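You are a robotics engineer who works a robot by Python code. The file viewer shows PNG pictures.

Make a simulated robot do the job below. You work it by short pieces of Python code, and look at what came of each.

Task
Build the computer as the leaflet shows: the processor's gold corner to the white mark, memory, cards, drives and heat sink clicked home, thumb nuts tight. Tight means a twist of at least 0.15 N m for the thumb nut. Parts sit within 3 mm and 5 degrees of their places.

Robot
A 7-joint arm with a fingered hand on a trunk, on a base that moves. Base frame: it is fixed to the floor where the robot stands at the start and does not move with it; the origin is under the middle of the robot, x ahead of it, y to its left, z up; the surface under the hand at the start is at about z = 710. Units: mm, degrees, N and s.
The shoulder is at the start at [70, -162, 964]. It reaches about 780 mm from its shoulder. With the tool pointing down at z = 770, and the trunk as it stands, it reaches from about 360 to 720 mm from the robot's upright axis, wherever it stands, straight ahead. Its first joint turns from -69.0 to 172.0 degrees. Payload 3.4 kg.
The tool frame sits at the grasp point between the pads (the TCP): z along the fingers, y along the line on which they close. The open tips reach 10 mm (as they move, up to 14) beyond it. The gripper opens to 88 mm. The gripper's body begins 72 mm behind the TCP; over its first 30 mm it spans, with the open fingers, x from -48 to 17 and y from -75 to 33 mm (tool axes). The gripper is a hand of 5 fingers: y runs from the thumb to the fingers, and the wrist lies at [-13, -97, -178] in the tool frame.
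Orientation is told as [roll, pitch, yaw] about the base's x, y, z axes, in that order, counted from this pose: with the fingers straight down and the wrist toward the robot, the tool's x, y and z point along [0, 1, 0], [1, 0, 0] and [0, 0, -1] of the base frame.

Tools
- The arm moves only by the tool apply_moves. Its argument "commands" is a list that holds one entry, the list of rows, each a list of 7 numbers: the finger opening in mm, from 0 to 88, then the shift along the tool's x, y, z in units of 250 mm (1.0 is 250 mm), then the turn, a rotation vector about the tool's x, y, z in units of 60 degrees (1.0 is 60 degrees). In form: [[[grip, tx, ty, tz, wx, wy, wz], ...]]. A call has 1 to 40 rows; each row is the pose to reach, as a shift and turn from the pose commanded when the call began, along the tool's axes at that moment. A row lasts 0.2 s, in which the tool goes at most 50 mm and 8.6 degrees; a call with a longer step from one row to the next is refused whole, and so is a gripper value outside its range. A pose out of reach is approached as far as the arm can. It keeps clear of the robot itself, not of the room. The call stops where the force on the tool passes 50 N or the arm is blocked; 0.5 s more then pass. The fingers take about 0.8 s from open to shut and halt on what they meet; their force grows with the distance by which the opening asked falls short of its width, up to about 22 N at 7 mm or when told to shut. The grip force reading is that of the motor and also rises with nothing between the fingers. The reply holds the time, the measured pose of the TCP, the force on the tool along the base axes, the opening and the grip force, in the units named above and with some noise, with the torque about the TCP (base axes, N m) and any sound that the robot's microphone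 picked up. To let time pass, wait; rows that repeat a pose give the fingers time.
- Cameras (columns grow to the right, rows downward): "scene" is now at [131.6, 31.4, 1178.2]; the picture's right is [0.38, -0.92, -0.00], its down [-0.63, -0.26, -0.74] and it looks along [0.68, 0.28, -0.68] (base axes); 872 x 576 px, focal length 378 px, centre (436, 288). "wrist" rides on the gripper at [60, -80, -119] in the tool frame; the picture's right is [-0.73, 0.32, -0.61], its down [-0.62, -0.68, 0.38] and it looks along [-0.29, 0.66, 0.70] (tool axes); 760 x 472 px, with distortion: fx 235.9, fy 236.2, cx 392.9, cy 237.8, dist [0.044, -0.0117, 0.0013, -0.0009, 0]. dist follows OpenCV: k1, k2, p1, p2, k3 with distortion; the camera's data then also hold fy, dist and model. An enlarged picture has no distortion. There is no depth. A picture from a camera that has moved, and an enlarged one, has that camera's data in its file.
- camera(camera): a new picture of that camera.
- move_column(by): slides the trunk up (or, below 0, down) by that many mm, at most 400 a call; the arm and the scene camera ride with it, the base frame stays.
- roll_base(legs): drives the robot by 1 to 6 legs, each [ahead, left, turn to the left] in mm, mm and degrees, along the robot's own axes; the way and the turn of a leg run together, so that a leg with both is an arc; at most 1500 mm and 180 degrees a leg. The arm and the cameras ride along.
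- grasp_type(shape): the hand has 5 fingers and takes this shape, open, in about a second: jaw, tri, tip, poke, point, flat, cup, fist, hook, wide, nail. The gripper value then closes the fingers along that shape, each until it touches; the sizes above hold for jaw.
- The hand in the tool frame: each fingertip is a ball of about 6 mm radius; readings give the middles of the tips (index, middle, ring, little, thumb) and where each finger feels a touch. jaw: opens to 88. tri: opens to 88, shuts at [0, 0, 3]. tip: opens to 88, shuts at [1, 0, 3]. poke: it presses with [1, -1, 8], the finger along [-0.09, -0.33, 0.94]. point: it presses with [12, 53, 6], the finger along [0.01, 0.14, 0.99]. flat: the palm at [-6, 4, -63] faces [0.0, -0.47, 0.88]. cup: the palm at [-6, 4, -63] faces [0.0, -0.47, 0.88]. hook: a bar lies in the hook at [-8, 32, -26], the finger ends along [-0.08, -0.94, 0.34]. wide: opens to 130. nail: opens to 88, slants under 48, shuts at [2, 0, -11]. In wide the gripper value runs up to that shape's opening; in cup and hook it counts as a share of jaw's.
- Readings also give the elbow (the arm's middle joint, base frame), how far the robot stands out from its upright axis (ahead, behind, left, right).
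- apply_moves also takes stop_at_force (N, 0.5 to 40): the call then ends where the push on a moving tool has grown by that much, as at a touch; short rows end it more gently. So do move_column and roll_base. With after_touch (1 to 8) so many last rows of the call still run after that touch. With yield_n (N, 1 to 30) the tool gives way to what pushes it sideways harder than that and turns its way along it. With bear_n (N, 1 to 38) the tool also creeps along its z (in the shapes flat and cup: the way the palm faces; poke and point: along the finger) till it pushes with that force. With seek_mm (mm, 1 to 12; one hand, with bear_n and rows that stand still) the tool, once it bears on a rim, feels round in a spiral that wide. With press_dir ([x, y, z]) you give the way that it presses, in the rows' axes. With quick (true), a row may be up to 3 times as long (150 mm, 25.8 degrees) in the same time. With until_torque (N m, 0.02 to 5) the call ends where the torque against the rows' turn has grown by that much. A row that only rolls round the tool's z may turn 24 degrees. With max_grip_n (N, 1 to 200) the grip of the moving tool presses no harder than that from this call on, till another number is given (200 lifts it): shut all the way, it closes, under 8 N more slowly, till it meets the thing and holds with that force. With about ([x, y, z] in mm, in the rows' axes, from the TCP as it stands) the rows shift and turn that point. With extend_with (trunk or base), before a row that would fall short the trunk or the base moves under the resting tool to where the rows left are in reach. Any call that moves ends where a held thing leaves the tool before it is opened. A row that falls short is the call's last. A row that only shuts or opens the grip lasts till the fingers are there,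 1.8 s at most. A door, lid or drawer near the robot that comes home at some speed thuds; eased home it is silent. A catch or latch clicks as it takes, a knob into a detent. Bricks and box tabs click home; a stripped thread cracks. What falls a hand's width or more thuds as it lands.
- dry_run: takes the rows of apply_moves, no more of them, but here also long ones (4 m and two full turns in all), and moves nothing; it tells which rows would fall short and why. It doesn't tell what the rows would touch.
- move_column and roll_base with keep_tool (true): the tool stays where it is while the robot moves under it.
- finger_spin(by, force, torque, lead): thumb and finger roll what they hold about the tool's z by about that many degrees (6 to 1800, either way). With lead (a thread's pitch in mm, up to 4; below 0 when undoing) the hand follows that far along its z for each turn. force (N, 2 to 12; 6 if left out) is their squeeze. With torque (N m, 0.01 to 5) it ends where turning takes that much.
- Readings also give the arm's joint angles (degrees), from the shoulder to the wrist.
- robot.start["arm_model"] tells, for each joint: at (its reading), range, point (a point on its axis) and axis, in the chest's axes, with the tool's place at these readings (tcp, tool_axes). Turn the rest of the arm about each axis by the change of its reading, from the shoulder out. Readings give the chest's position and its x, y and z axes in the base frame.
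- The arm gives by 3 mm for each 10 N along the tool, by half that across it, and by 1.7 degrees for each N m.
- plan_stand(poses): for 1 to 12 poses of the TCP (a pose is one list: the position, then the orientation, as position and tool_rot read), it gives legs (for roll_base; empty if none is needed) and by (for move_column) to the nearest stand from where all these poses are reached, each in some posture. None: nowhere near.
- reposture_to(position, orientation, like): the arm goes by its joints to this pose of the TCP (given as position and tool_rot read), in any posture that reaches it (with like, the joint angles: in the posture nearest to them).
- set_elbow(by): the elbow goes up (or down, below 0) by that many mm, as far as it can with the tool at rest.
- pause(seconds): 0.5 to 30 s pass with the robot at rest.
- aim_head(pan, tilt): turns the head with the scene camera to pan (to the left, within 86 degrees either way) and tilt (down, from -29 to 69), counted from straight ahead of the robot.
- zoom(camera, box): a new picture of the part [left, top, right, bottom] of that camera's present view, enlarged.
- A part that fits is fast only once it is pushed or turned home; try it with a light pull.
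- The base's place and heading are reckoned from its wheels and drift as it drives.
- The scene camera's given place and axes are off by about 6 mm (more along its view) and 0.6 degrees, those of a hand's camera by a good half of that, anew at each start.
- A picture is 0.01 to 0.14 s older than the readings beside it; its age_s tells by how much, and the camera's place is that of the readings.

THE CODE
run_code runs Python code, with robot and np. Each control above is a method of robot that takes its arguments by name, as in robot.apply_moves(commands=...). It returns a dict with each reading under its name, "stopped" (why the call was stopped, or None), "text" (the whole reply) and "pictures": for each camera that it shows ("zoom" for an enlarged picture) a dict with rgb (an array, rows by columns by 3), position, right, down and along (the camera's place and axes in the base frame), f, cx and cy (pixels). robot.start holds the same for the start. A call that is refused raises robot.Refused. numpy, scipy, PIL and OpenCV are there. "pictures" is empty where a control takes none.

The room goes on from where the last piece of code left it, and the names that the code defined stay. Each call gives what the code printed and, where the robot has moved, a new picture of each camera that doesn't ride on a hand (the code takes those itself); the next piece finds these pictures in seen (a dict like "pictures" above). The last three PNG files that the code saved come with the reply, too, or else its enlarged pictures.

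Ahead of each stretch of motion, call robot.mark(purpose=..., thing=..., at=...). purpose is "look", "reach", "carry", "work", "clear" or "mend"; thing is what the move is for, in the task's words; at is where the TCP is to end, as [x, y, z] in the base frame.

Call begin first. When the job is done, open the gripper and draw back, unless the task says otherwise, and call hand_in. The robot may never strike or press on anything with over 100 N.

Request:
begin()

```text
The code runs in /workdir/runs/start0.
time_s: 0.0
position: [489.6, -171.0, 909.7]
tool_rot: [0.0, 0.0, 0.0]
wrist_force: [0.3, 0.0, -0.6]
wrist_torque: [0.02, 0.04, 0.0]
width: 87.5
finger_force: 0.0
shape: jaw
fingertips: [[6.0, 48.8, 2.4], [-9.9, 49.9, 2.8], [-22.8, 50.1, 0.1], [-36.5, 47.4, -15.7], [-0.2, -50.0, 1.5]]
joint angles: [114.3, 55.5, -93.9, 118.0, 76.8, -80.9, 63.8]
elbow: [254.4, -399.8, 1045.3]
trunk travel left (down, up): [-450.0, 490.0]
robot x, y, heading: [3.0, -5.1, 0.0]
stands out: [552.0, 261.0, 261.0, 465.0]
chest position: [-0.7, -2.1, 964.3]
chest axes: [[1.0, 0.0, -0.0006], [0.0, 1.0, 0.0018], [0.0006, -0.0018, 1.0]]
head pan, tilt: [22.6, 42.6]
at 0 s; pictures: scene
```

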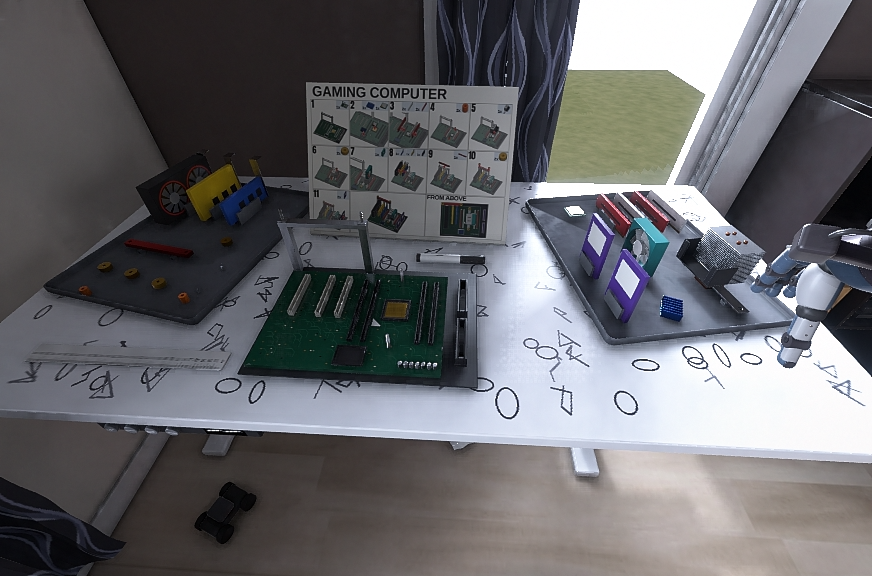

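```python
from PIL import Image
import json
print({k:(v if k not in('pictures','text') else '') for k,v in robot.start.items()})
def zoom(box,name,cam='scene'):
    r=robot.zoom(camera=cam,box=box)
    p=r['pictures']['zoom']
    Image.fromarray(p['rgb']).save(name+'.png')
    return p
p=zoom([300,78,525,245],'z1')
print({k:v for k,v in p.items() if k!='rgb'}, p['rgb'].shape)
```

```text
{'stopped': None, 'text': '', 'time_s': 0.0, 'position': [489.6, -171.0, 909.7], 'tool_rot': [0.0, 0.0, 0.0], 'wrist_force': [0.3, 0.0, -0.6], 'wrist_torque': [0.02, 0.04, 0.0], 'width': 87.5, 'finger_force': 0.0, 'shape': 'jaw', 'fingertips': [[6.0, 48.8, 2.4], [-9.9, 49.9, 2.8], [-22.8, 50.1, 0.1], [-36.5, 47.4, -15.7], [-0.2, -50.0, 1.5]], 'joint angles': [114.3, 55.5, -93.9, 118.0, 76.8, -80.9, 63.8], 'elbow': [254.4, -399.8, 1045.3], 'trunk travel left (down, up)': [-450.0, 490.0], 'robot x, y, heading': [3.0, -5.1, 0.0], 'stands out': [552.0, 261.0, 261.0, 465.0], 'chest position': [-0.7, -2.1, 964.3], 'chest axes': [[1.0, 0.0, -0.0006], [0.0, 1.0, 0.0018], [0.0006, -0.0018, 1.0]], 'head pan, tilt': [22.6, 42.6], 'pictures': '', 'arm_model': {'at': [114.31, 55.51, -93.89, 118.04, 76.76, -80.85, 63.78], 'range': [[-66.0, 170.0], [-23.0, 147.0], [-147.0, 147.0], [2.0, 144.0], [-164.0, 164.0], [-81.0, 81.0], [-172.0, 172.0]], 'point': [[69.4, -93.4, 0.2], [69.4, -159.9, 0.3], [117.2, -236.3, 22.1], [250.9, -398.3, 80.8], [311.4, -337.4, 101.5], [390.1, -180.1, 125.2], [423.2, -180.2, 81.3]], 'axis': [[0.0, -1.0, 0.0018], [0.4122, -0.0016, -0.9111], [0.5159, -0.8238, 0.2349], [-0.3604, 0.0401, 0.932], [0.4435, 0.8863, 0.1334], [0.7163, -0.4399, 0.5416], [0.6024, -0.0019, -0.7982]], 'slides': [False, False, False, False, False, False, False], 'tcp': [487.1, -168.0, -52.6], 'tool_axes':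 [[-0.0005, 1.0, -0.0028], [1.0, 0.0005, 0.0007], [0.0007, -0.0028, -1.0]]}}
{'position': array([ 131.6,   31.4, 1178.2]), 'right': array([ 0.3836, -0.9235, -0.0019]), 'down': array([-0.6258, -0.2584, -0.736 ]), 'along': array([ 0.6792,  0.2835, -0.677 ]), 'f': 1305.4, 'cx': 517.1, 'cy': 724.3, 'age_s': 0.044} (576, 872, 3)
at 0 s; pictures: z1.png
```

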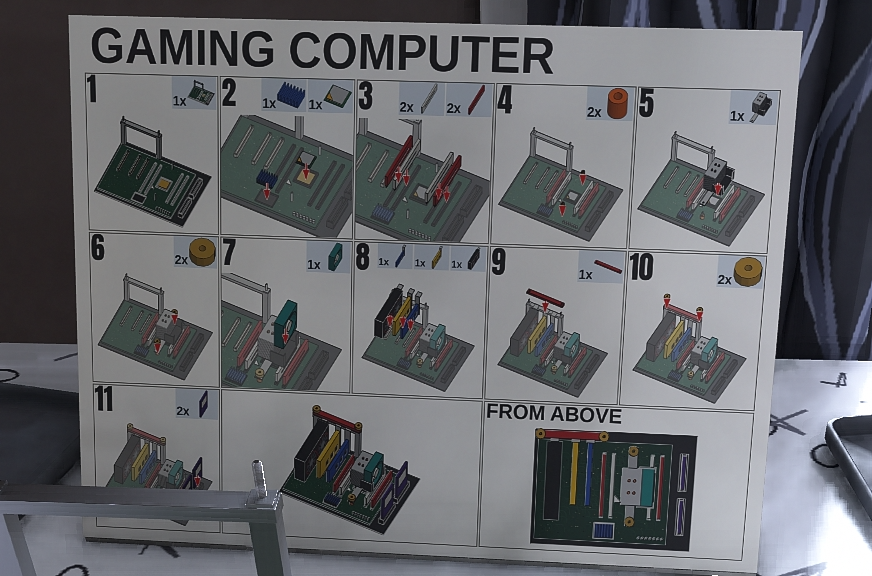

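```python
def Z2S(u,v,p=None):
    # z1 px -> scene px
    s=1305.4/378
    return ((u-517.1)/s+436,(v-724.3)/s+288)
def zb(u0,v0,u1,v1):
    a=Z2S(u0,v0);b=Z2S(u1,v1)
    return [int(a[0]),int(a[1]),int(b[0])+1,int(b[1])+1]
print(zb(218,76,490,245))
zoom(zb(218,76,490,245),'a');zoom(zb(490,76,775,255),'b');zoom(zb(85,232,355,400),'c')
```

```text
[349, 100, 429, 150]
at 0 s; pictures: a.png, b.png, c.png
```

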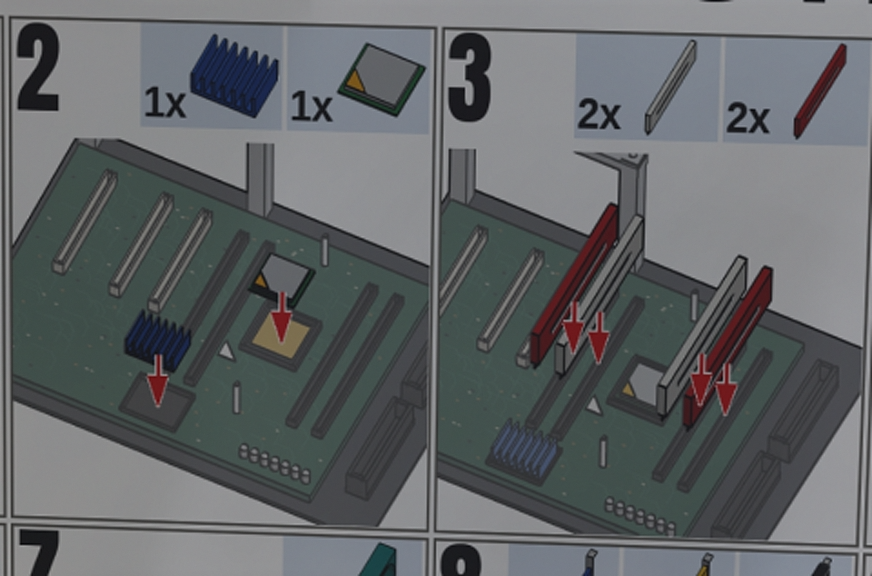

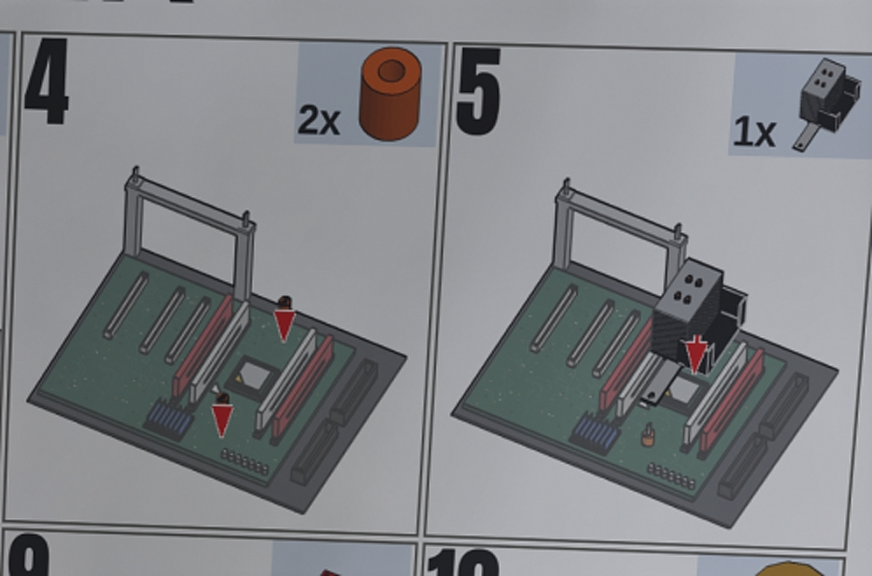

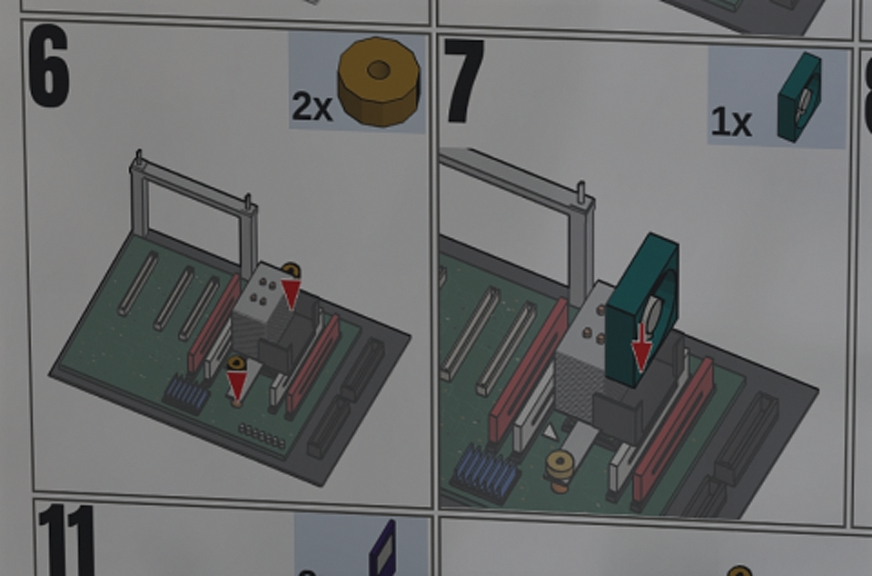

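```python
zoom(zb(350,240,630,405),'a');zoom(zb(480,400,750,560),'b');zoom(zb(225,390,480,550),'c')
```

```text
at 0 s; pictures: a.png, b.png, c.png
```

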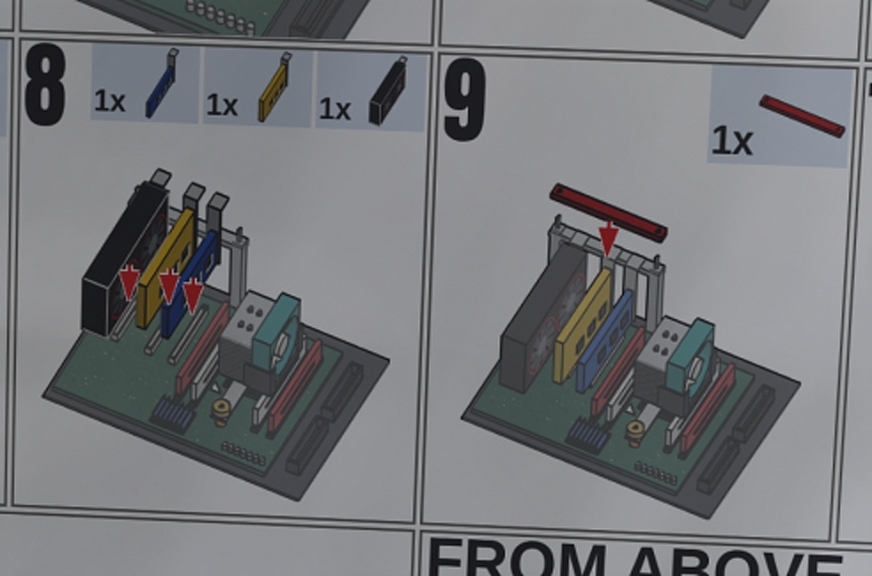

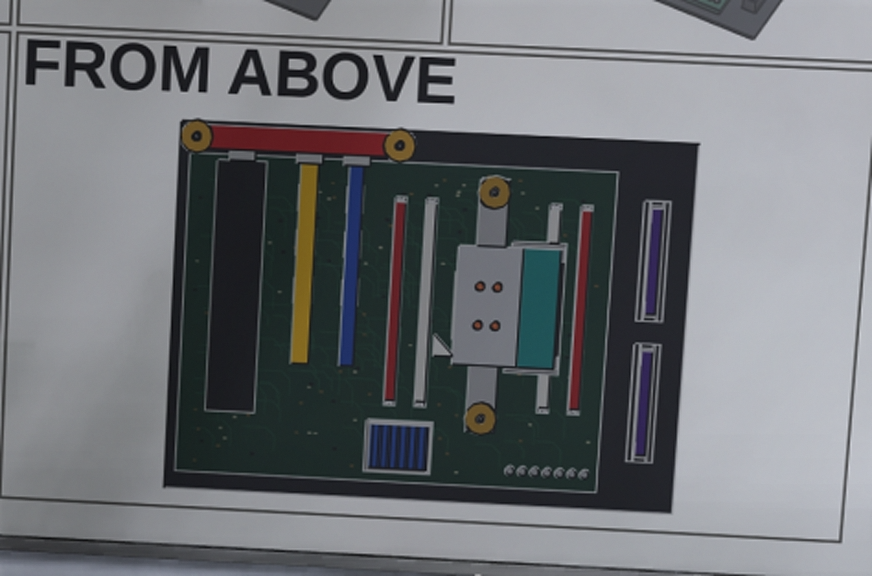

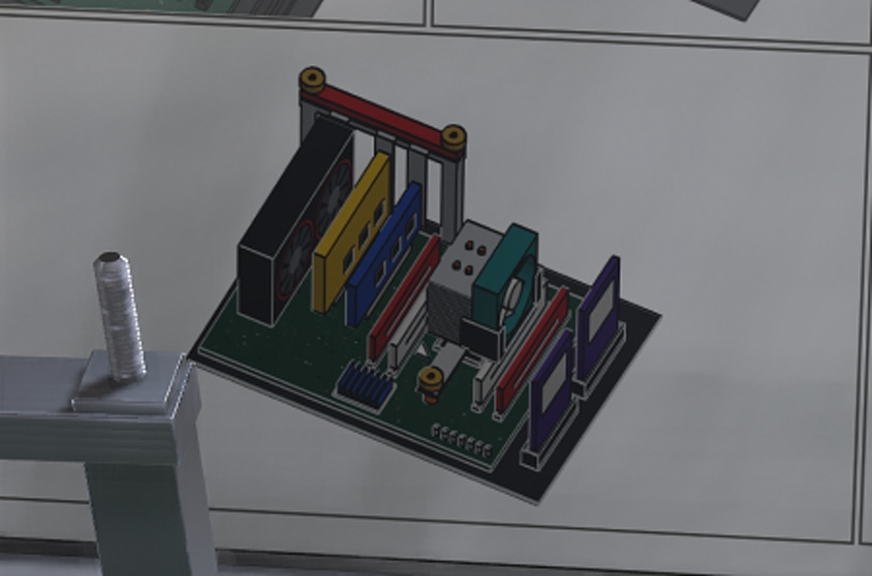

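```python
zoom([230,210,500,400],'a');zoom([520,175,800,360],'b');zoom([35,145,315,335],'c')
```

```text
at 0 s; pictures: a.png, b.png, c.png
```

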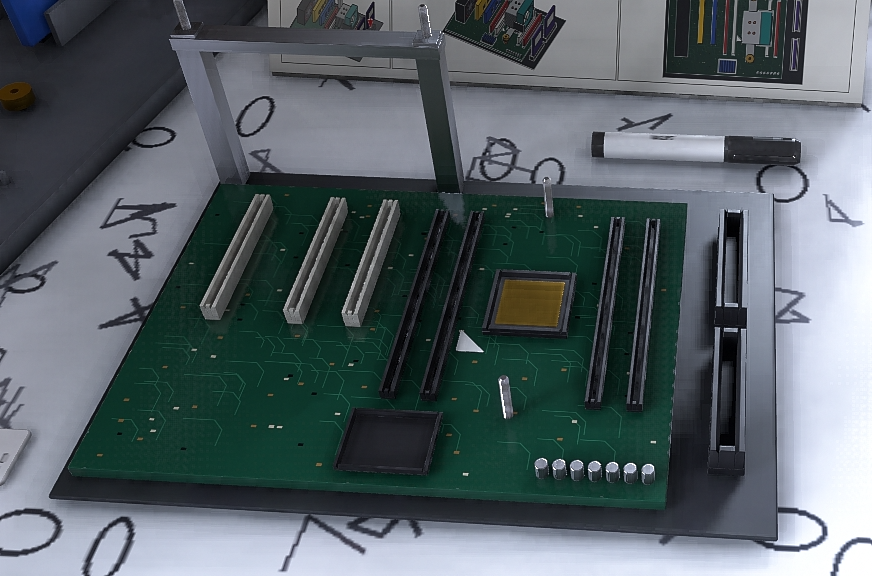

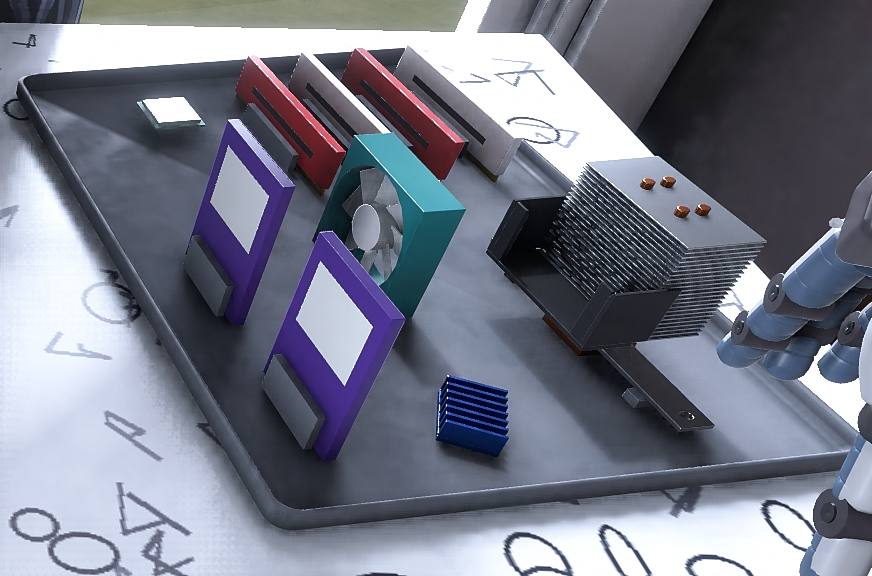

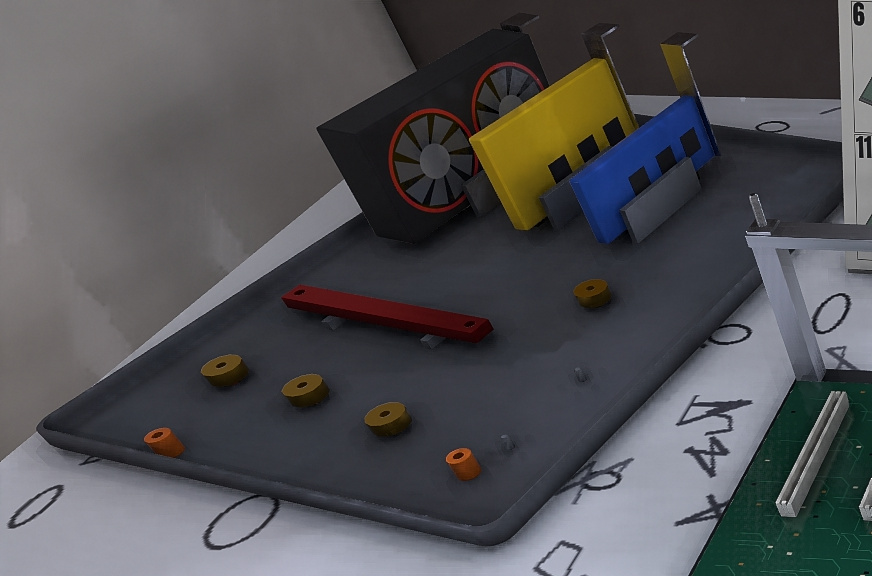

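```python
import cv2
np.set_printoptions(precision=1,suppress=True,linewidth=150)
P={}
def zoom(box,name,cam='scene',save=True):
    r=robot.zoom(camera=cam,box=[int(b) for b in box])
    p=r['pictures']['zoom']
    if save: Image.fromarray(p['rgb']).save(name+'.png')
    P[name]=p
    return p
def zc(u,v,name,w=145,cam='scene',save=True):
    h=w*576/872 if cam=='scene' else w*472/760
    return zoom([u-w/2,v-h/2,u+w/2,v+h/2],name,cam,save)
def ray(p,u,v):
    d=np.array(p['along'])+np.array(p['right'])*(u-p['cx'])/p['f']+np.array(p['down'])*(v-p['cy'])/p['f']
    return np.array(p['position'],float),d/np.linalg.norm(d)
def unp(p,u,v,z):
    o,d=ray(p,u,v); return o+d*(z-o[2])/d[2]
def proj(p,X):
    d=np.array(X,float)-np.array(p['position'])
    zz=d@np.array(p['along'])
    return np.array([p['cx']+p['f']*(d@np.array(p['right']))/zz,p['cy']+p['f']*(d@np.array(p['down']))/zz])
S0=robot.start['pictures']['scene']
for n,(u,v) in dict(bl=(240,373),br=(478,388),tr=(477,279),tl=(290,269),cpu=(575,211),hs=(672,309),cool=(720,290),nut=(105,266),gpu=(165,222),leafl=(308,236),leafr=(505,243),te1=(0,409),te2=(872,455)).items():
    print(n,unp(S0,u,v,712))
zc(405,310,'b1');zc(320,310,'b2');zc(410,350,'b3')
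```

```text
bl [320.  421.3 712. ]
br [429.2  91.7 712. ]
tr [651.5 165.4 712. ]
tl [541.9 507.4 712. ]
cpu [968.1  28.7 712. ]
hs [ 704.5 -167.4  712. ]
cool [ 790.1 -249.3  712. ]
nut [411.7 846.6 712. ]
gpu [569.2 874.5 712. ]
leafl [646.6 543.  712. ]
leafr [782.5 146.7 712. ]
te1 [150.7 679.2 712. ]
te2 [ 524.  -383.9  712. ]
at 0 s; pictures: b1.png, b2.png, b3.png
```

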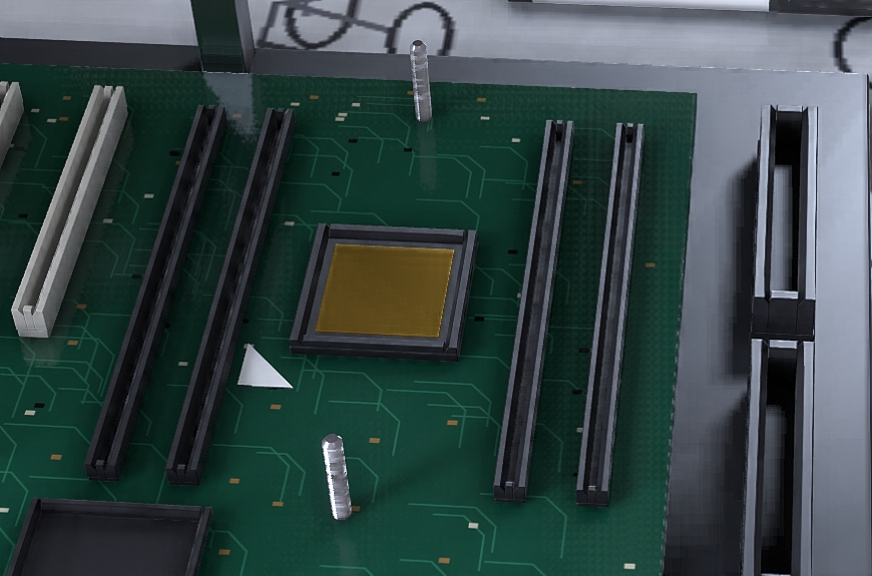

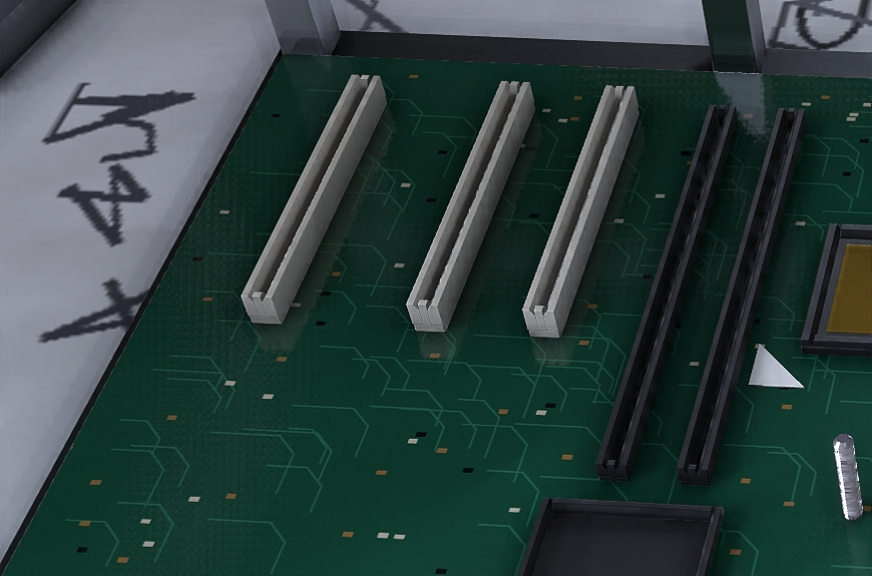

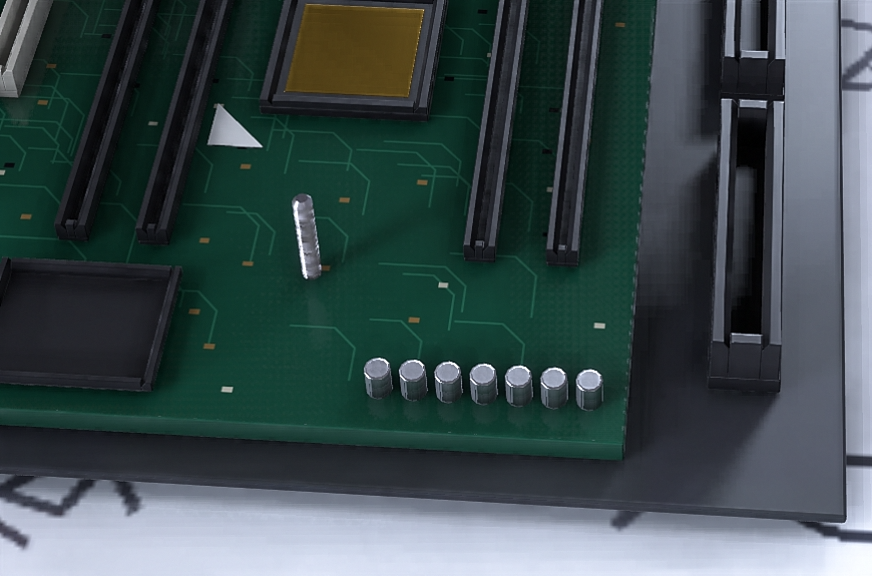

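```python
zc(610,222,'r1');zc(640,280,'r2');zc(720,275,'r3')
```

```text
at 0 s; pictures: r1.png, r2.png, r3.png
```

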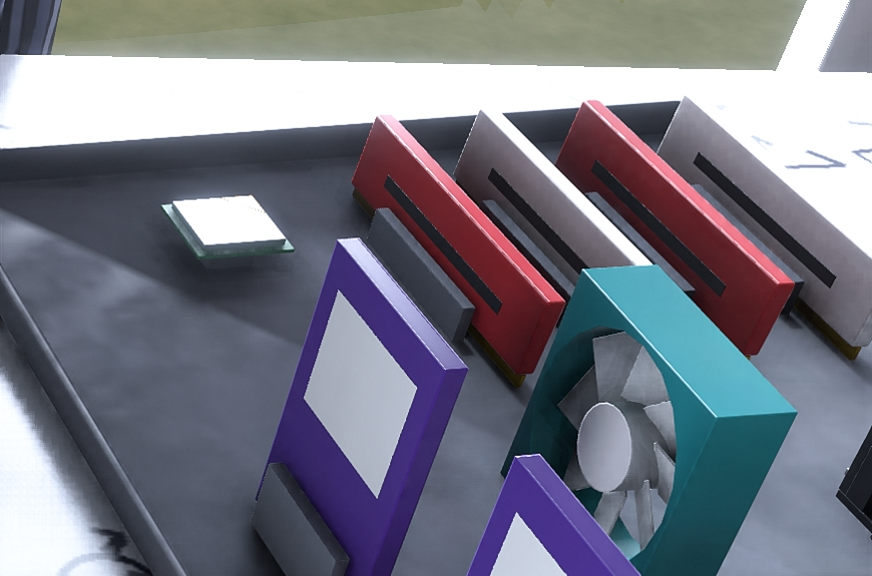

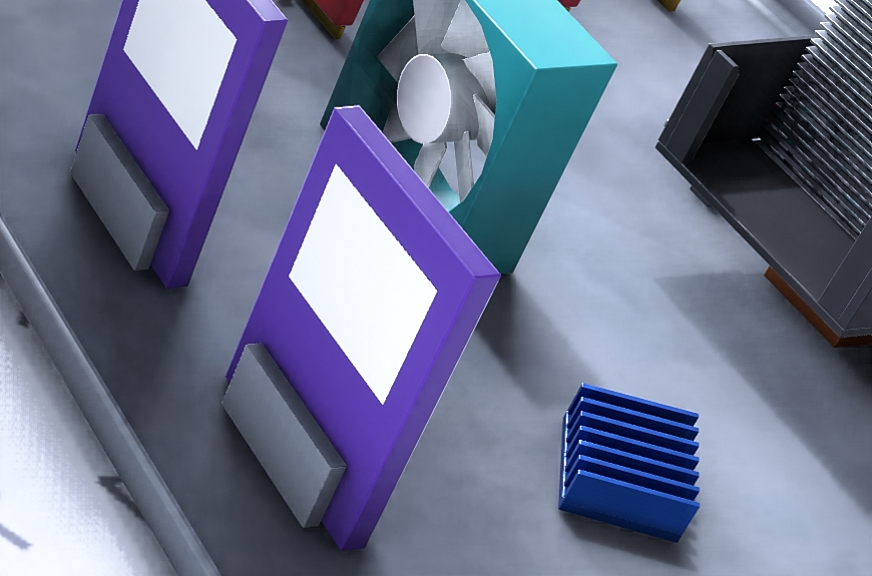

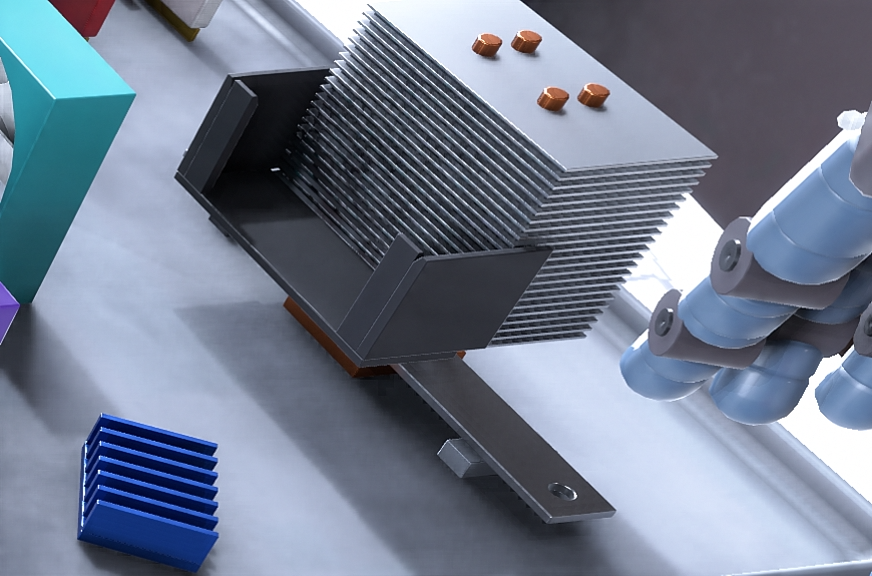

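```python
zc(200,190,'l1');zc(140,270,'l2');zc(325,240,'l3')
```

```text
at 0 s; pictures: l1.png, l2.png, l3.png
```

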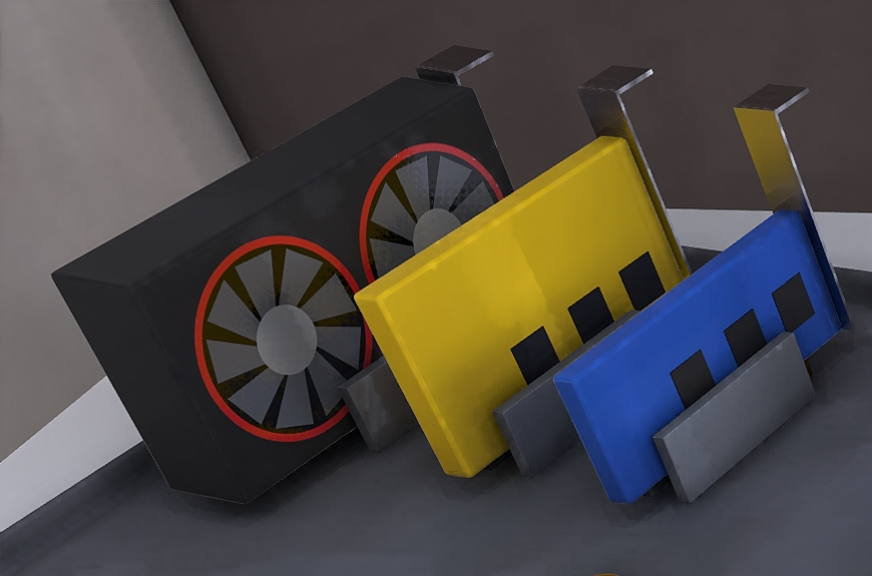

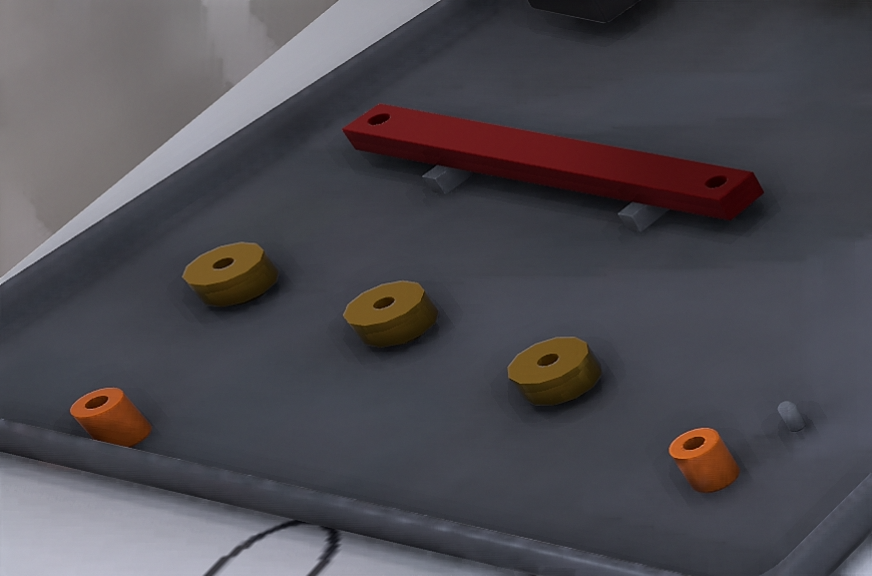

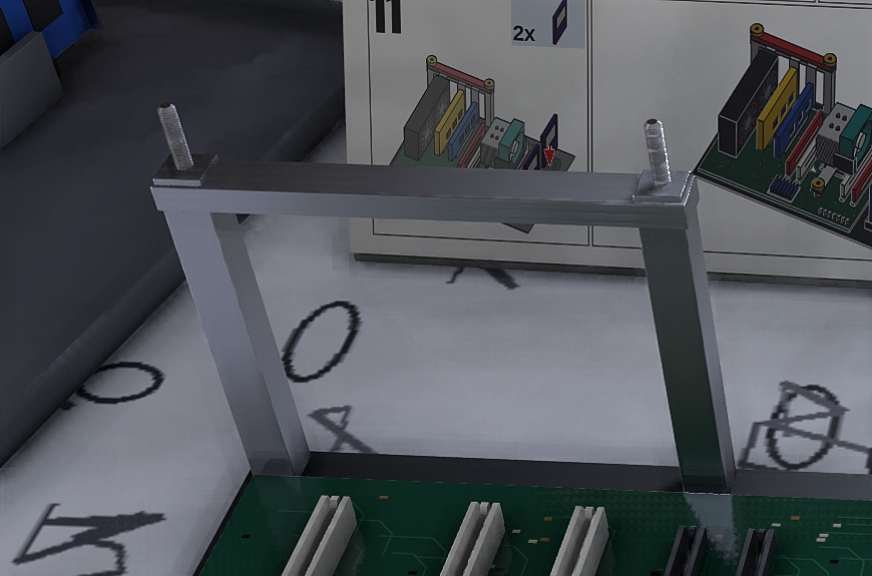

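```python
from scipy.spatial.transform import Rotation as Rot
from scipy.optimize import least_squares
def Rz(a): return Rot.from_euler('z',a,degrees=True).as_matrix()
R0=np.array([[0,1,0],[1,0,0],[0,0,-1.]]).T
def rpy2R(rpy): return Rot.from_euler('xyz',rpy,degrees=True).as_matrix()@R0
def R2rpy(R): return Rot.from_matrix(R@R0.T).as_euler('xyz',degrees=True)
TY=18.7
def T(p): return Rz(-TY)@np.array(p)
for n,(u,v,z) in dict(footR=(587,476,0),footRb=(582,448,30),footL=(213,455,0),mid=(458,449,0),car=(205,538,0),car2=(250,495,0),curt=(125,543,0),rail=(85,535,0),te1=(0,417,690),te2=(872,462,690),te3=(0,409,710),te4=(872,455,710),
   trayR1=(527,200,722),trayR2=(610,340,722),trayR3=(800,322,722),trayL1=(45,287,722),trayL2=(192,320,722),back=(600,183,710),leafL=(308,236,710),leafR=(505,243,710)).items():
    x=unp(S0,u,v,z);print(n,x,T(x))
b1,b2,b3=P['b1'],P['b2'],P['b3']
def show(p,d):
    for n,(u,v,z) in d.items():
        x=unp(p,u,v,z);print(n,x,T(x))
show(b1,dict(stud_f=(423,119,720),stud_n=(342,515,720),s1f=(211,106,727),s1n=(103,466,727),s2f=(282,110,727),s2n=(183,470,727),s3f=(560,121,727),s3n=(510,487,727),s4f=(630,124,727),s4n=(593,490,727),c1=(319,224,725),c2=(480,230,725),c3=(459,349,725),c4=(290,342,725)))
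show(P['r1'],dict(cpu1=(162,205,722),cpu2=(199,256,722),cpu3=(294,250,722),m1f=(387,116,752),m1n=(555,303,752),m2f=(487,110,752),m3f=(593,101,752),m3n=(787,282,752),m4f=(690,97,752),d1f=(348,239,812),d1n=(456,369,812),fan1=(582,269,792),fan2=(657,266,792),fan3=(796,412,792),fan4=(716,417,792)))
show(P['r2'],dict(d1b=(177,287,713),d2b=(351,549,713),d2f=(346,107,812),d2n=(488,276,812),hs1=(560,510,713),hs2=(677,542,713),fanb=(510,273,713)))
show(P['l2'],dict(n1=(223,263,723),n2=(384,303,723),n3=(548,360,723),sp1=(96,402,727),sp2=(694,443,727),barL=(379,119,727),barR=(716,181,727)))
show(P['l1'],dict(g1=(245,503,713),g2=(170,488,713),y1=(458,477,713),b1=(620,503,713),b2=(848,328,713)))
```

```text
footR [ 720.4 -209.4    0. ] [ 615.2 -429.4    0. ]
footRb [ 784.9 -179.9   30. ] [ 685.8 -422.    30. ]
footL [340.1 871.6   0. ] [601.6 716.6   0. ]
mid [649.6 174.1   0. ] [671.1 -43.4   0. ]
car [163.8 717.3   0. ] [385.1 626.9   0. ]
car2 [293.8 682.4   0. ] [497.1 552.2   0. ]
curt [ 73.7 904.7   0. ] [359.8 833.4   0. ]
rail [  45.  1021.7    0. ] [370.2 953.4   0. ]
te1 [144.3 695.5 690. ] [359.7 612.6 690. ]
te2 [ 531.4 -400.   690. ] [ 375.2 -549.2  690. ]
te3 [150.8 682.  710. ] [361.5 597.7 710. ]
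te4 [ 525.7 -385.7  710. ] [ 374.3 -533.9  710. ]
trayR1 [957.7 140.9 722. ] [ 952.3 -173.6  722. ]
trayR2 [582.3 -72.  722. ] [ 528.5 -254.9  722. ]
trayR3 [ 739.  -353.1  722. ] [ 586.8 -571.4  722. ]
trayL1 [324.5 870.6 722. ] [586.5 720.6 722. ]
trayL2 [365.9 561.2 722. ] [526.5 414.2 722. ]
back [1138.9  -13.   710. ] [1074.6 -377.5  710. ]
leafL [648.8 545.2 710. ] [789.4 308.4 710. ]
leafR [785.3 147.2 710. ] [ 791.  -112.4  710. ]
stud_f [584.3 286.8 720. ] [645.4  84.3 720. ]
stud_n [440.2 238.5 720. ] [493.5  84.8 720. ]
s1f [558.3 344.4 727. ] [639.3 147.2 727. ]
s1n [426.2 299.2 727. ] [499.7 146.8 727. ]
s2f [564.9 323.8 727. ] [638.9 125.6 727. ]
s2n [432.9 279.6 727. ] [499.7 126.1 727. ]
s3f [592.2 244.7 727. ] [639.4  42.  727. ]
s3n [459.7 200.3 727. ] [499.7  42.3 727. ]
s4f [598.9 224.9 727. ] [639.4  21.  727. ]
s4n [466.9 180.5 727. ] [500.1  21.2 727. ]
c1 [527.5 291.4 725. ] [593.1 106.9 725. ]
c2 [542.8 247.9 725. ] [593.6  60.8 725. ]
c3 [499.1 233.6 725. ] [547.7  61.2 725. ]
c4 [484. 277. 725.] [547.2 107.2 725. ]
cpu1 [955.3  54.3 722. ] [ 922.3 -254.9  722. ]
cpu2 [923.4  35.9 722. ] [ 886.2 -262.   722. ]
cpu3 [941.2   3.7 722. ] [ 892.7 -298.2  722. ]
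m1f [999.8 -16.2 752. ] [ 941.8 -335.9  752. ]
m1n [886.9 -79.8 752. ] [ 814.5 -360.   752. ]
m2f [1019.1  -51.   752. ] [ 949. -375.  752.]
m3f [1042.   -88.1  752. ] [ 958.7 -417.5  752. ]
m3n [ 931.  -152.7  752. ] [ 832.9 -443.1  752. ]
m4f [1059.5 -122.5  752. ] [ 964.3 -455.7  752. ]
d1f [794.1  -5.2 812. ] [ 750.5 -259.5  812. ]
d1n [734.4 -39.8 812. ] [ 682.9 -273.2  812. ]
fan1 [839.8 -76.5 792. ] [ 770.9 -341.7  792. ]
fan2 [850.5 -98.1 792. ] [ 774.2 -365.6  792. ]
fan3 [ 781.8 -135.5  792. ] [ 697.1 -379.   792. ]
fan4 [ 770.4 -114.2  792. ] [ 693.1 -355.2  792. ]
d1b [734.2 -40.4 713. ] [ 682.4 -273.7  713. ]
d2b [639.  -94.8 713. ] [ 574.8 -294.7  713. ]
d2f [699.  -59.8 812. ] [ 642.9 -280.8  812. ]
d2n [639.2 -95.  812. ] [ 575.  -294.9  812. ]
hs1 [ 676.7 -148.   713. ] [ 593.5 -357.1  713. ]
hs2 [ 675.9 -177.4  713. ] [ 583.3 -384.7  713. ]
fanb [ 780.5 -135.5  713. ] [ 695.9 -378.6  713. ]
n1 [405.8 831.  723. ] [650.8 657.  723. ]
n2 [411.6 765.4 723. ] [635.3 593.  723. ]
n3 [412.  694.7 723. ] [613. 526. 723.]
sp1 [345.6 795.3 727. ] [582.3 642.5 727. ]
sp2 [399.9 618.3 727. ] [577.  457.5 727. ]
barL [475.8 850.7 727. ] [723.4 653.2 727. ]
barR [493.9 716.  727. ] [697.4 519.8 727. ]
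g1 [561.  855.7 713. ] [805.8 630.6 713. ]
g2 [557.7 890.3 713. ] [813.7 664.5 713. ]
y1 [604.2 796.9 713. ] [827.8 561.1 713. ]
b1 [613.9 727.4 713. ] [814.7 492.2 713. ]
b2 [749.5 738.4 713. ] [946.6 459.1 713. ]
at 0 s; pictures: none, as the robot has not moved
```

```python
AM=robot.start['arm_model']
Q0=np.array(AM['at']);QR=np.array(AM['range']);JP=np.array(AM['point']);JA=np.array(AM['axis']);JA=JA/np.linalg.norm(JA,axis=1)[:,None]
def ortho(M):
    U,_,Vt=np.linalg.svd(M);return U@Vt
TC0=np.array(AM['tcp']);TR0=ortho(np.array(AM['tool_axes']).T)
def rodr(a,th):
    K=np.array([[0,-a[2],a[1]],[a[2],0,-a[0]],[-a[1],a[0],0]]);return np.eye(3)+np.sin(th)*K+(1-np.cos(th))*K@K
def fk(q,full=False):
    R=np.eye(3);t=np.zeros(3);pts=[];axs=[]
    for i in range(7):
        pts.append(R@JP[i]+t);axs.append(R@JA[i])
        Ri=rodr(JA[i],np.radians(q[i]-Q0[i]));ti=JP[i]-Ri@JP[i]
        t=R@ti+t;R=R@Ri
    if full: return R@TC0+t,R@TR0,np.array(pts),np.array(axs)
    return R@TC0+t,R@TR0
def rotvec(R): return Rot.from_matrix(R).as_rotvec()
def ik(p,R,q0,margin=2,it=80):
    q=np.array(q0,float)
    lo=QR[:,0]+margin;hi=QR[:,1]-margin;q=np.clip(q,lo,hi)
    for k in range(it):
        pp,RR,pts,axs=fk(q,True)
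        e=np.r_[p-pp,300*rotvec(R@RR.T)]
        if np.linalg.norm(e)<0.3: break
        J=np.vstack([np.cross(axs,pp-pts).T,300*axs.T])
        ee=e*min(1,80/np.linalg.norm(e))
        act=np.ones(7,bool)
        for _ in range(3):
            Ja=J*act
            dq=np.degrees(Ja.T@np.linalg.solve(Ja@Ja.T+100*np.eye(6),ee))
            bad=((q<=lo+1e-6)&(dq<0))|((q>=hi-1e-6)&(dq>0))
            if not bad.any():break
            act&=~bad
        q=np.clip(q+dq,lo,hi)
    return q,np.linalg.norm(e)
print(fk(Q0,True))
print(fk(np.zeros(7),True))
def W(X,Y,z): return Rz(TY)@np.array([X,Y,z])
def pose(X,Y,z,yaw): return list(np.round(W(X,Y,z),1))+[0,0,TY+yaw]
tests={'R':[pose(904,-277,722,0),pose(570,84,725,0),pose(900,-440,745,100),pose(570,147,750,90)],
 'cpu':[pose(904,-277,722,0)],'mem':[pose(900,-440,745,100)],'gpu':[pose(900,620,810,75)],'gpu2':[pose(900,620,810,75),pose(600,260,810,90)]}
for k,v in tests.items():
    try:
        r=robot.plan_stand(poses=[[float(a) for a in x] for x in v]);print(k,r['text'])
    except Exception as e: print(k,e)
```

```text
(array([ 487.1, -168. ,  -52.6]), array([[-0.,  1.,  0.],
       [ 1.,  0., -0.],
       [-0.,  0., -1.]]), array([[  69.4,  -93.4,    0.2],
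       [  69.4, -159.9,    0.3],
       [ 117.2, -236.3,   22.1],
       [ 250.9, -398.3,   80.8],
       [ 311.4, -337.4,  101.5],
       [ 390.1, -180.1,  125.2],
       [ 423.2, -180.2,   81.3]]), array([[ 0. , -1. ,  0. ],
       [ 0.4, -0. , -0.9],
       [ 0.5, -0.8,  0.2],
       [-0.4,  0. ,  0.9],
       [ 0.4,  0.9,  0.1],
       [ 0.7, -0.4,  0.5],
       [ 0.6, -0. , -0.8]]))
(array([  40.2, -148.8, -770. ]), array([[ 0. ,  0.8, -0.6],
       [ 1. , -0. , -0. ],
       [-0. , -0.6, -0.8]]), array([[  69.4,  -93.4,    0.2],
       [  69.4, -159.9,    0.3],
       [  69.5, -160.1,  -92.4],
       [  98.1, -160.5, -308.6],
       [  69.6, -160.6, -392.2],
       [  69.8, -160.9, -569.7],
       [  69.8, -161. , -624.6]]), array([[ 0., -1.,  0.],
       [-1.,  0., -0.],
       [ 0., -0., -1.],
       [-0., -1.,  0.],
       [ 0., -0., -1.],
       [-0., -1.,  0.],
       [ 0., -0., -1.]]))
R legs: [[375.0, -150.0, 0.0], [0.0, 0.0, 60.0]]
by: 0.0
cpu legs: [[375.0, 0.0, 0.0]]
by: 0.0
mem legs: [[450.0, -375.0, 0.0], [0.0, 0.0, 60.0]]
by: 0.0
gpu legs: None
by: None
gpu2 legs: None
by: None
at 0 s; pictures: scene
```

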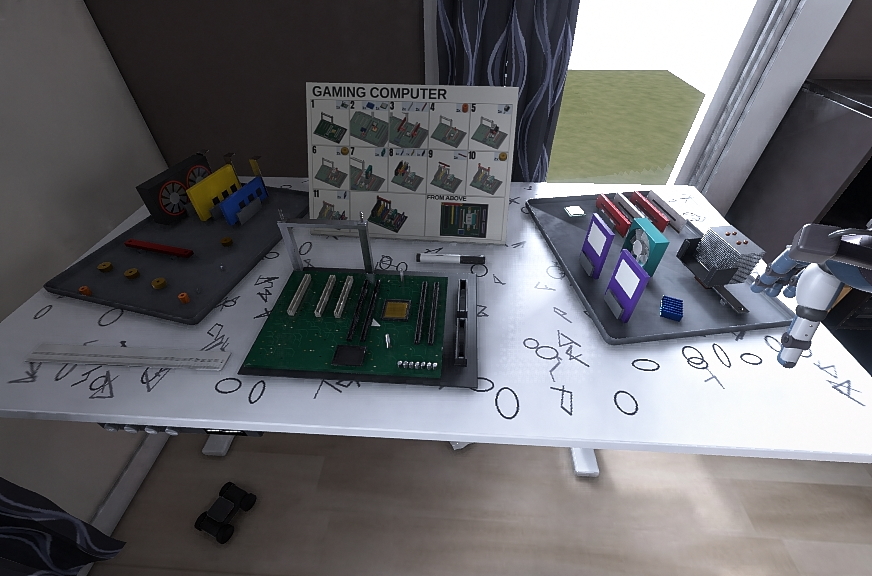

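```python
def cam(name,c='wrist',save=True):
    r=robot.camera(camera=c);p=r['pictures'][c]
    if save: Image.fromarray(p['rgb']).save(name+'.png')
    P[name]=p;return p
p=cam('w0');print({k:v for k,v in p.items() if k!='rgb'})
r=robot.camera(camera='wrist');print(r['text'])
```

```text
{'position': array([ 408.2, -112.8, 1028.5]), 'right': array([ 0.3, -0.7,  0.6]), 'down': array([-0.7, -0.6, -0.4]), 'along': array([ 0.7, -0.3, -0.7]), 'f': 235.9, 'cx': 392.9, 'cy': 237.8, 'fy': 236.2, 'dist': array([ 0., -0.,  0., -0.,  0.]), 'model': 'radial', 'age_s': 0.023}
taken
at 0 s; pictures: w0.png
```

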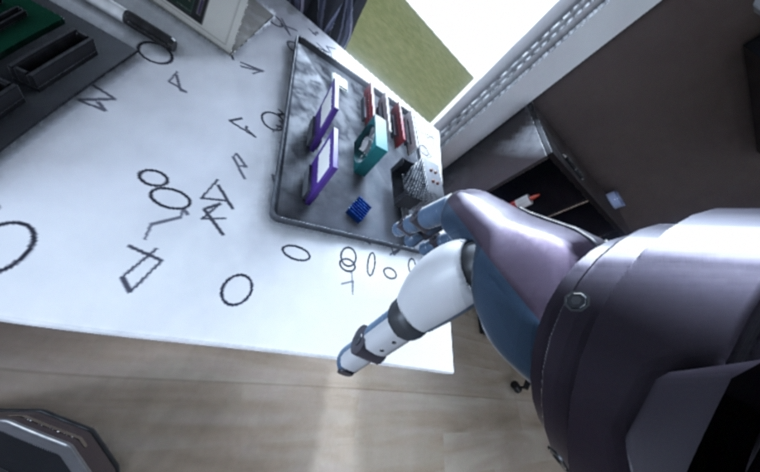

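```python
robot.mark(purpose='look',thing='floor and table edge',at=[489.6,-171,909.7])
r=robot.aim_head(pan=0,tilt=69);print(r['text'])
S1=r['pictures'].get('scene');print({k:v for k,v in S1.items() if k!='rgb'})
```

```text
time_s: 1.3
position: [489.2, -171.1, 909.7]
tool_rot: [0.1, 0.1, 0.0]
wrist_force: [0.4, 0.7, 0.0]
wrist_torque: [0.0, -0.02, 0.02]
width: 87.5
finger_force: 0.2
shape: jaw
fingertips: [[6.0, 48.8, 2.4], [-9.9, 49.9, 2.8], [-22.8, 50.1, 0.1], [-36.5, 47.4, -15.7], [-0.2, -50.0, 1.5]]
joint angles: [114.3, 55.6, -93.8, 118.1, 76.8, -80.9, 63.8]
elbow: [251.1, -398.5, 1044.9]
trunk travel left (down, up): [-450.0, 490.0]
robot x, y, heading: [3.0, -5.1, 0.0]
stands out: [552.0, 261.0, 261.0, 465.0]
chest position: [-0.7, -2.2, 964.3]
chest axes: [[1.0, 0.0, -0.0006], [0.0, 1.0, 0.0018], [0.0006, -0.0018, 1.0]]
head pan, tilt: [0.1, 68.8]
Traceback (most recent call last):
  File "code11", line 4, in <module>
    S1=r['pictures'].get('scene');print({k:v for k,v in S1.items() if k!='rgb'})
                                                        ^^^^^^^^
AttributeError: 'NoneType' object has no attribute 'items'
at 1 s; pictures: scene
```

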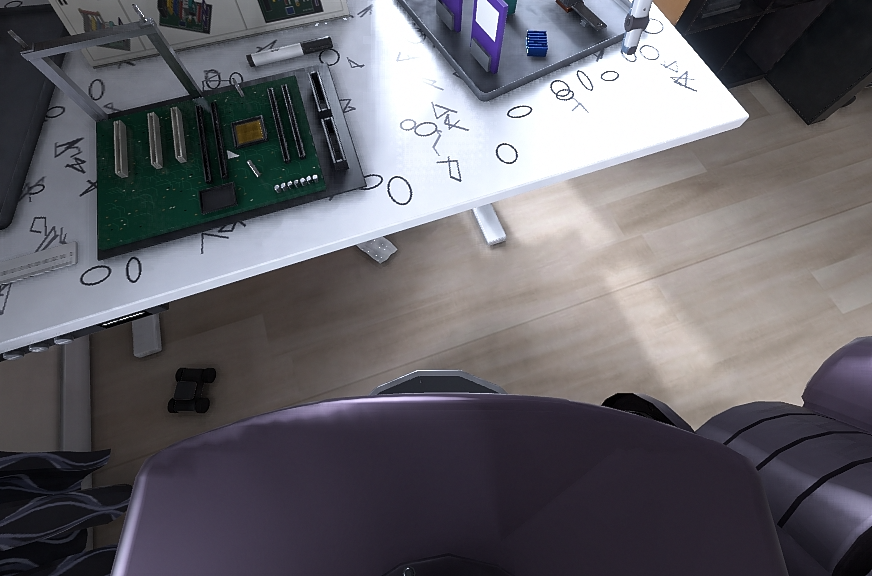

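```python
S1=seen['scene'];print({k:v for k,v in S1.items() if k!='rgb'})
for n,(u,v,z) in dict(car1=(172,413,0),car2=(209,412,0),car3=(215,370,0),car4=(178,368,0),ch0=(436,395,1000),ch1=(600,405,1020),ch2=(750,462,1020),foot=(497,243,0),footL=(147,356,0),deb=(380,263,0),pad=(125,320,670),pad2=(170,303,670),pad3=(10,358,670),curt=(132,487,0),e1=(748,117,710),e2=(0,343,710),cab=(808,124,0)).items():
    x=unp(S1,u,v,z);print(n,x,T(x))
pz,Rz0,ptz,axz=fk(np.zeros(7),True)
SH=np.array([69.5,-160,0.3]);EL=np.array([98.1,-160,-308.6])-SH;WR=np.array([69.6,-160,-569.7])-SH
WT=Rz0.T@(ptz[5]-pz);print('wrist in tool',WT)
def Ry_(a): return rodr(np.array([0,1.,0]),a)
q4s=np.radians(np.linspace(11.6,144,400));d4=np.array([np.linalg.norm(EL+Ry_(-a)@(WR-EL)) for a in q4s]);print(d4.max(),d4.min())
PSI=np.radians(np.arange(0,360,6.))
def aik(p,R):
    """p,R in chest frame -> all solutions (n,7), elbows"""
    w=p+R@WT-SH;d=np.linalg.norm(w)
    if d>d4[0] or d<d4[-1]: return np.zeros((0,7)),np.zeros((0,3))
    q4=np.interp(-d,-d4,q4s);w0=EL+Ry_(-q4)@(WR-EL)
    a=w0/np.linalg.norm(w0);b=w/d;ax=np.cross(a,b);s=np.linalg.norm(ax)
    Ra=rodr(ax/s,np.arctan2(s,a@b))
    Rs=Rot.from_rotvec(PSI[:,None]*b).as_matrix()@Ra
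    out=[];els=[]
    e=-Rot.from_matrix(Rs).as_euler('YXZ',degrees=True)
    Rw=np.swapaxes(Rs@Ry_(-q4),1,2)@(R@Rz0.T)
    g=-Rot.from_matrix(Rw).as_euler('ZYZ',degrees=True)
    wrap=lambda x:(x+180)%360-180
    for ee in (e,np.c_[wrap(e[:,0]+180),wrap(180-e[:,1]),wrap(e[:,2]+180)]):
        for gg in (g,np.c_[wrap(g[:,0]+180),-g[:,1],wrap(g[:,2]+180)]):
            out.append(np.c_[ee,np.full(len(ee),np.degrees(q4)),gg]);els.append(Rs@EL+SH)
    return np.vstack(out),np.vstack(els)
def marg(Q): 
    m=np.minimum(Q-QR[:,0],QR[:,1]-Q);m[:,3]=np.minimum(Q[:,3]-15,QR[3,1]-Q[:,3]);return m.min(1)
Q,E=aik(TC0,TR0);i=np.argmin(np.abs(Q-Q0).sum(1));print(Q[i],Q0,E[i])
def tolocal(st,pT,RT):
    X,Y,h,col=st;Rb=Rz(h)
    return Rb.T@(np.array(pT,float)-[X,Y,964.3+col]),Rb.T@RT
def RT_(yaw,tilt=0,lean=0):
    # tilt about tool y (pinch axis), lean about tool x
    return Rz(yaw)@R0@Rot.from_euler('y',tilt,degrees=True).as_matrix()@Rot.from_euler('x',lean,degrees=True).as_matrix()
def best(st,pT,RT,ret=False):
    p,R=tolocal(st,pT,RT);Q,E=aik(p,R)
    if len(Q)==0: return (-50,None) if ret else -50
    m=marg(Q)
    m=np.where((Q[:,5]<0)&(np.hypot(E[:,0],E[:,1])>210)&(E[:,2]+964+st[3]>850),m,-40)
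    i=np.argmax(m);return (m[i],Q[i]) if ret else m[i]
import warnings;warnings.filterwarnings('ignore')
def search(poses,Xs,Ys,hs,cols,n=6):
    res=[]
    for X in Xs:
     for Y in Ys:
      for h in hs:
       for c in cols:
        ms=[]
        for p,R in poses:
            m=best((X,Y,h,c),p,R);ms.append(m)
            if m<-10:break
        res.append((min(ms),(X,Y,h,c),np.round(ms)))
    res.sort(key=lambda r:-r[0])
    for r in res[:n]:print(r)
    return res
import time;t=time.time()
A=[([900,-448,745],RT_(101)),([880,-348,745],RT_(101)),([904,-277,722],RT_(11)),([570,147,750],RT_(90)),([570,21,750],RT_(90)),([600,-375,722],RT_(70)),([465,135,730],RT_(0))]
_=search(A,[185],range(-500,-150,40),range(10,90,15),[0,50,100,150]);print(time.time()-t)
```

```text
{'position': array([ 108.7,   -2. , 1144.3]), 'right': array([ 0., -1., -0.]), 'down': array([-0.9, -0. , -0.4]), 'along': array([ 0.4,  0. , -0.9]), 'f': 378.5, 'cx': 436.0, 'cy': 288.0, 'age_s': 0.047}
car1 [164.8 759.9   0. ] [399.8 666.9   0. ]
car2 [167.7 653.9   0. ] [368.5 565.6   0. ]
car3 [287.4 662.    0. ] [484.4 534.9   0. ]
car4 [293.2 774.4   0. ] [526.  639.5   0. ]
ch0 [ 122.2   -1.7 1000. ] [ 115.2  -40.8 1000. ]
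ch1 [ 117.4  -53.3 1020. ] [  94.1  -88.1 1020. ]
ch2 [ 101.1  -95.5 1020. ] [  65.2 -122.9 1020. ]
foot [ 715.1 -206.2    0. ] [ 611.3 -424.6    0. ]
footL [329.1 877.5   0. ] [593.1 725.7   0. ]
deb [640.1 187.2   0. ] [666.4 -28.    0. ]
pad [247.  404.3 670. ] [363.6 303.7 670. ]
pad2 [270.5 351.5 670. ] [368.9 246.3 670. ]
pad3 [197.4 534.2 670. ] [358.2 442.7 670. ]
curt [-25.  819.8   0. ] [239.2 784.6   0. ]
e1 [ 549.7 -464.7  710. ] [ 371.7 -616.5  710. ]
e2 [207.4 507.8 710. ] [359.2 414.5 710. ]
cab [ 1235.3 -1443.5     0. ] [  707.3 -1763.3     0. ]
wrist in tool [ -12.6  -96.9 -177.8]
572.8718541837641 234.8802949495569
[113.9  55.5 -93.3 118.1  76.7 -81.1  63.7] [114.3  55.5 -93.9 118.   76.8 -80.8  63.8] [ 251.5 -398.5   79.3]
(-50, (185, -500, 10, 0), array([-50]))
(-50, (185, -500, 10, 50), array([-50]))
(-50, (185, -500, 10, 100), array([-50]))
(-50, (185, -500, 10, 150), array([-50]))
(-50, (185, -500, 25, 0), array([-50]))
(-50, (185, -500, 25, 50), array([-50]))
0.023656845092773438
at 1 s; pictures: none, as the robot has not moved
```

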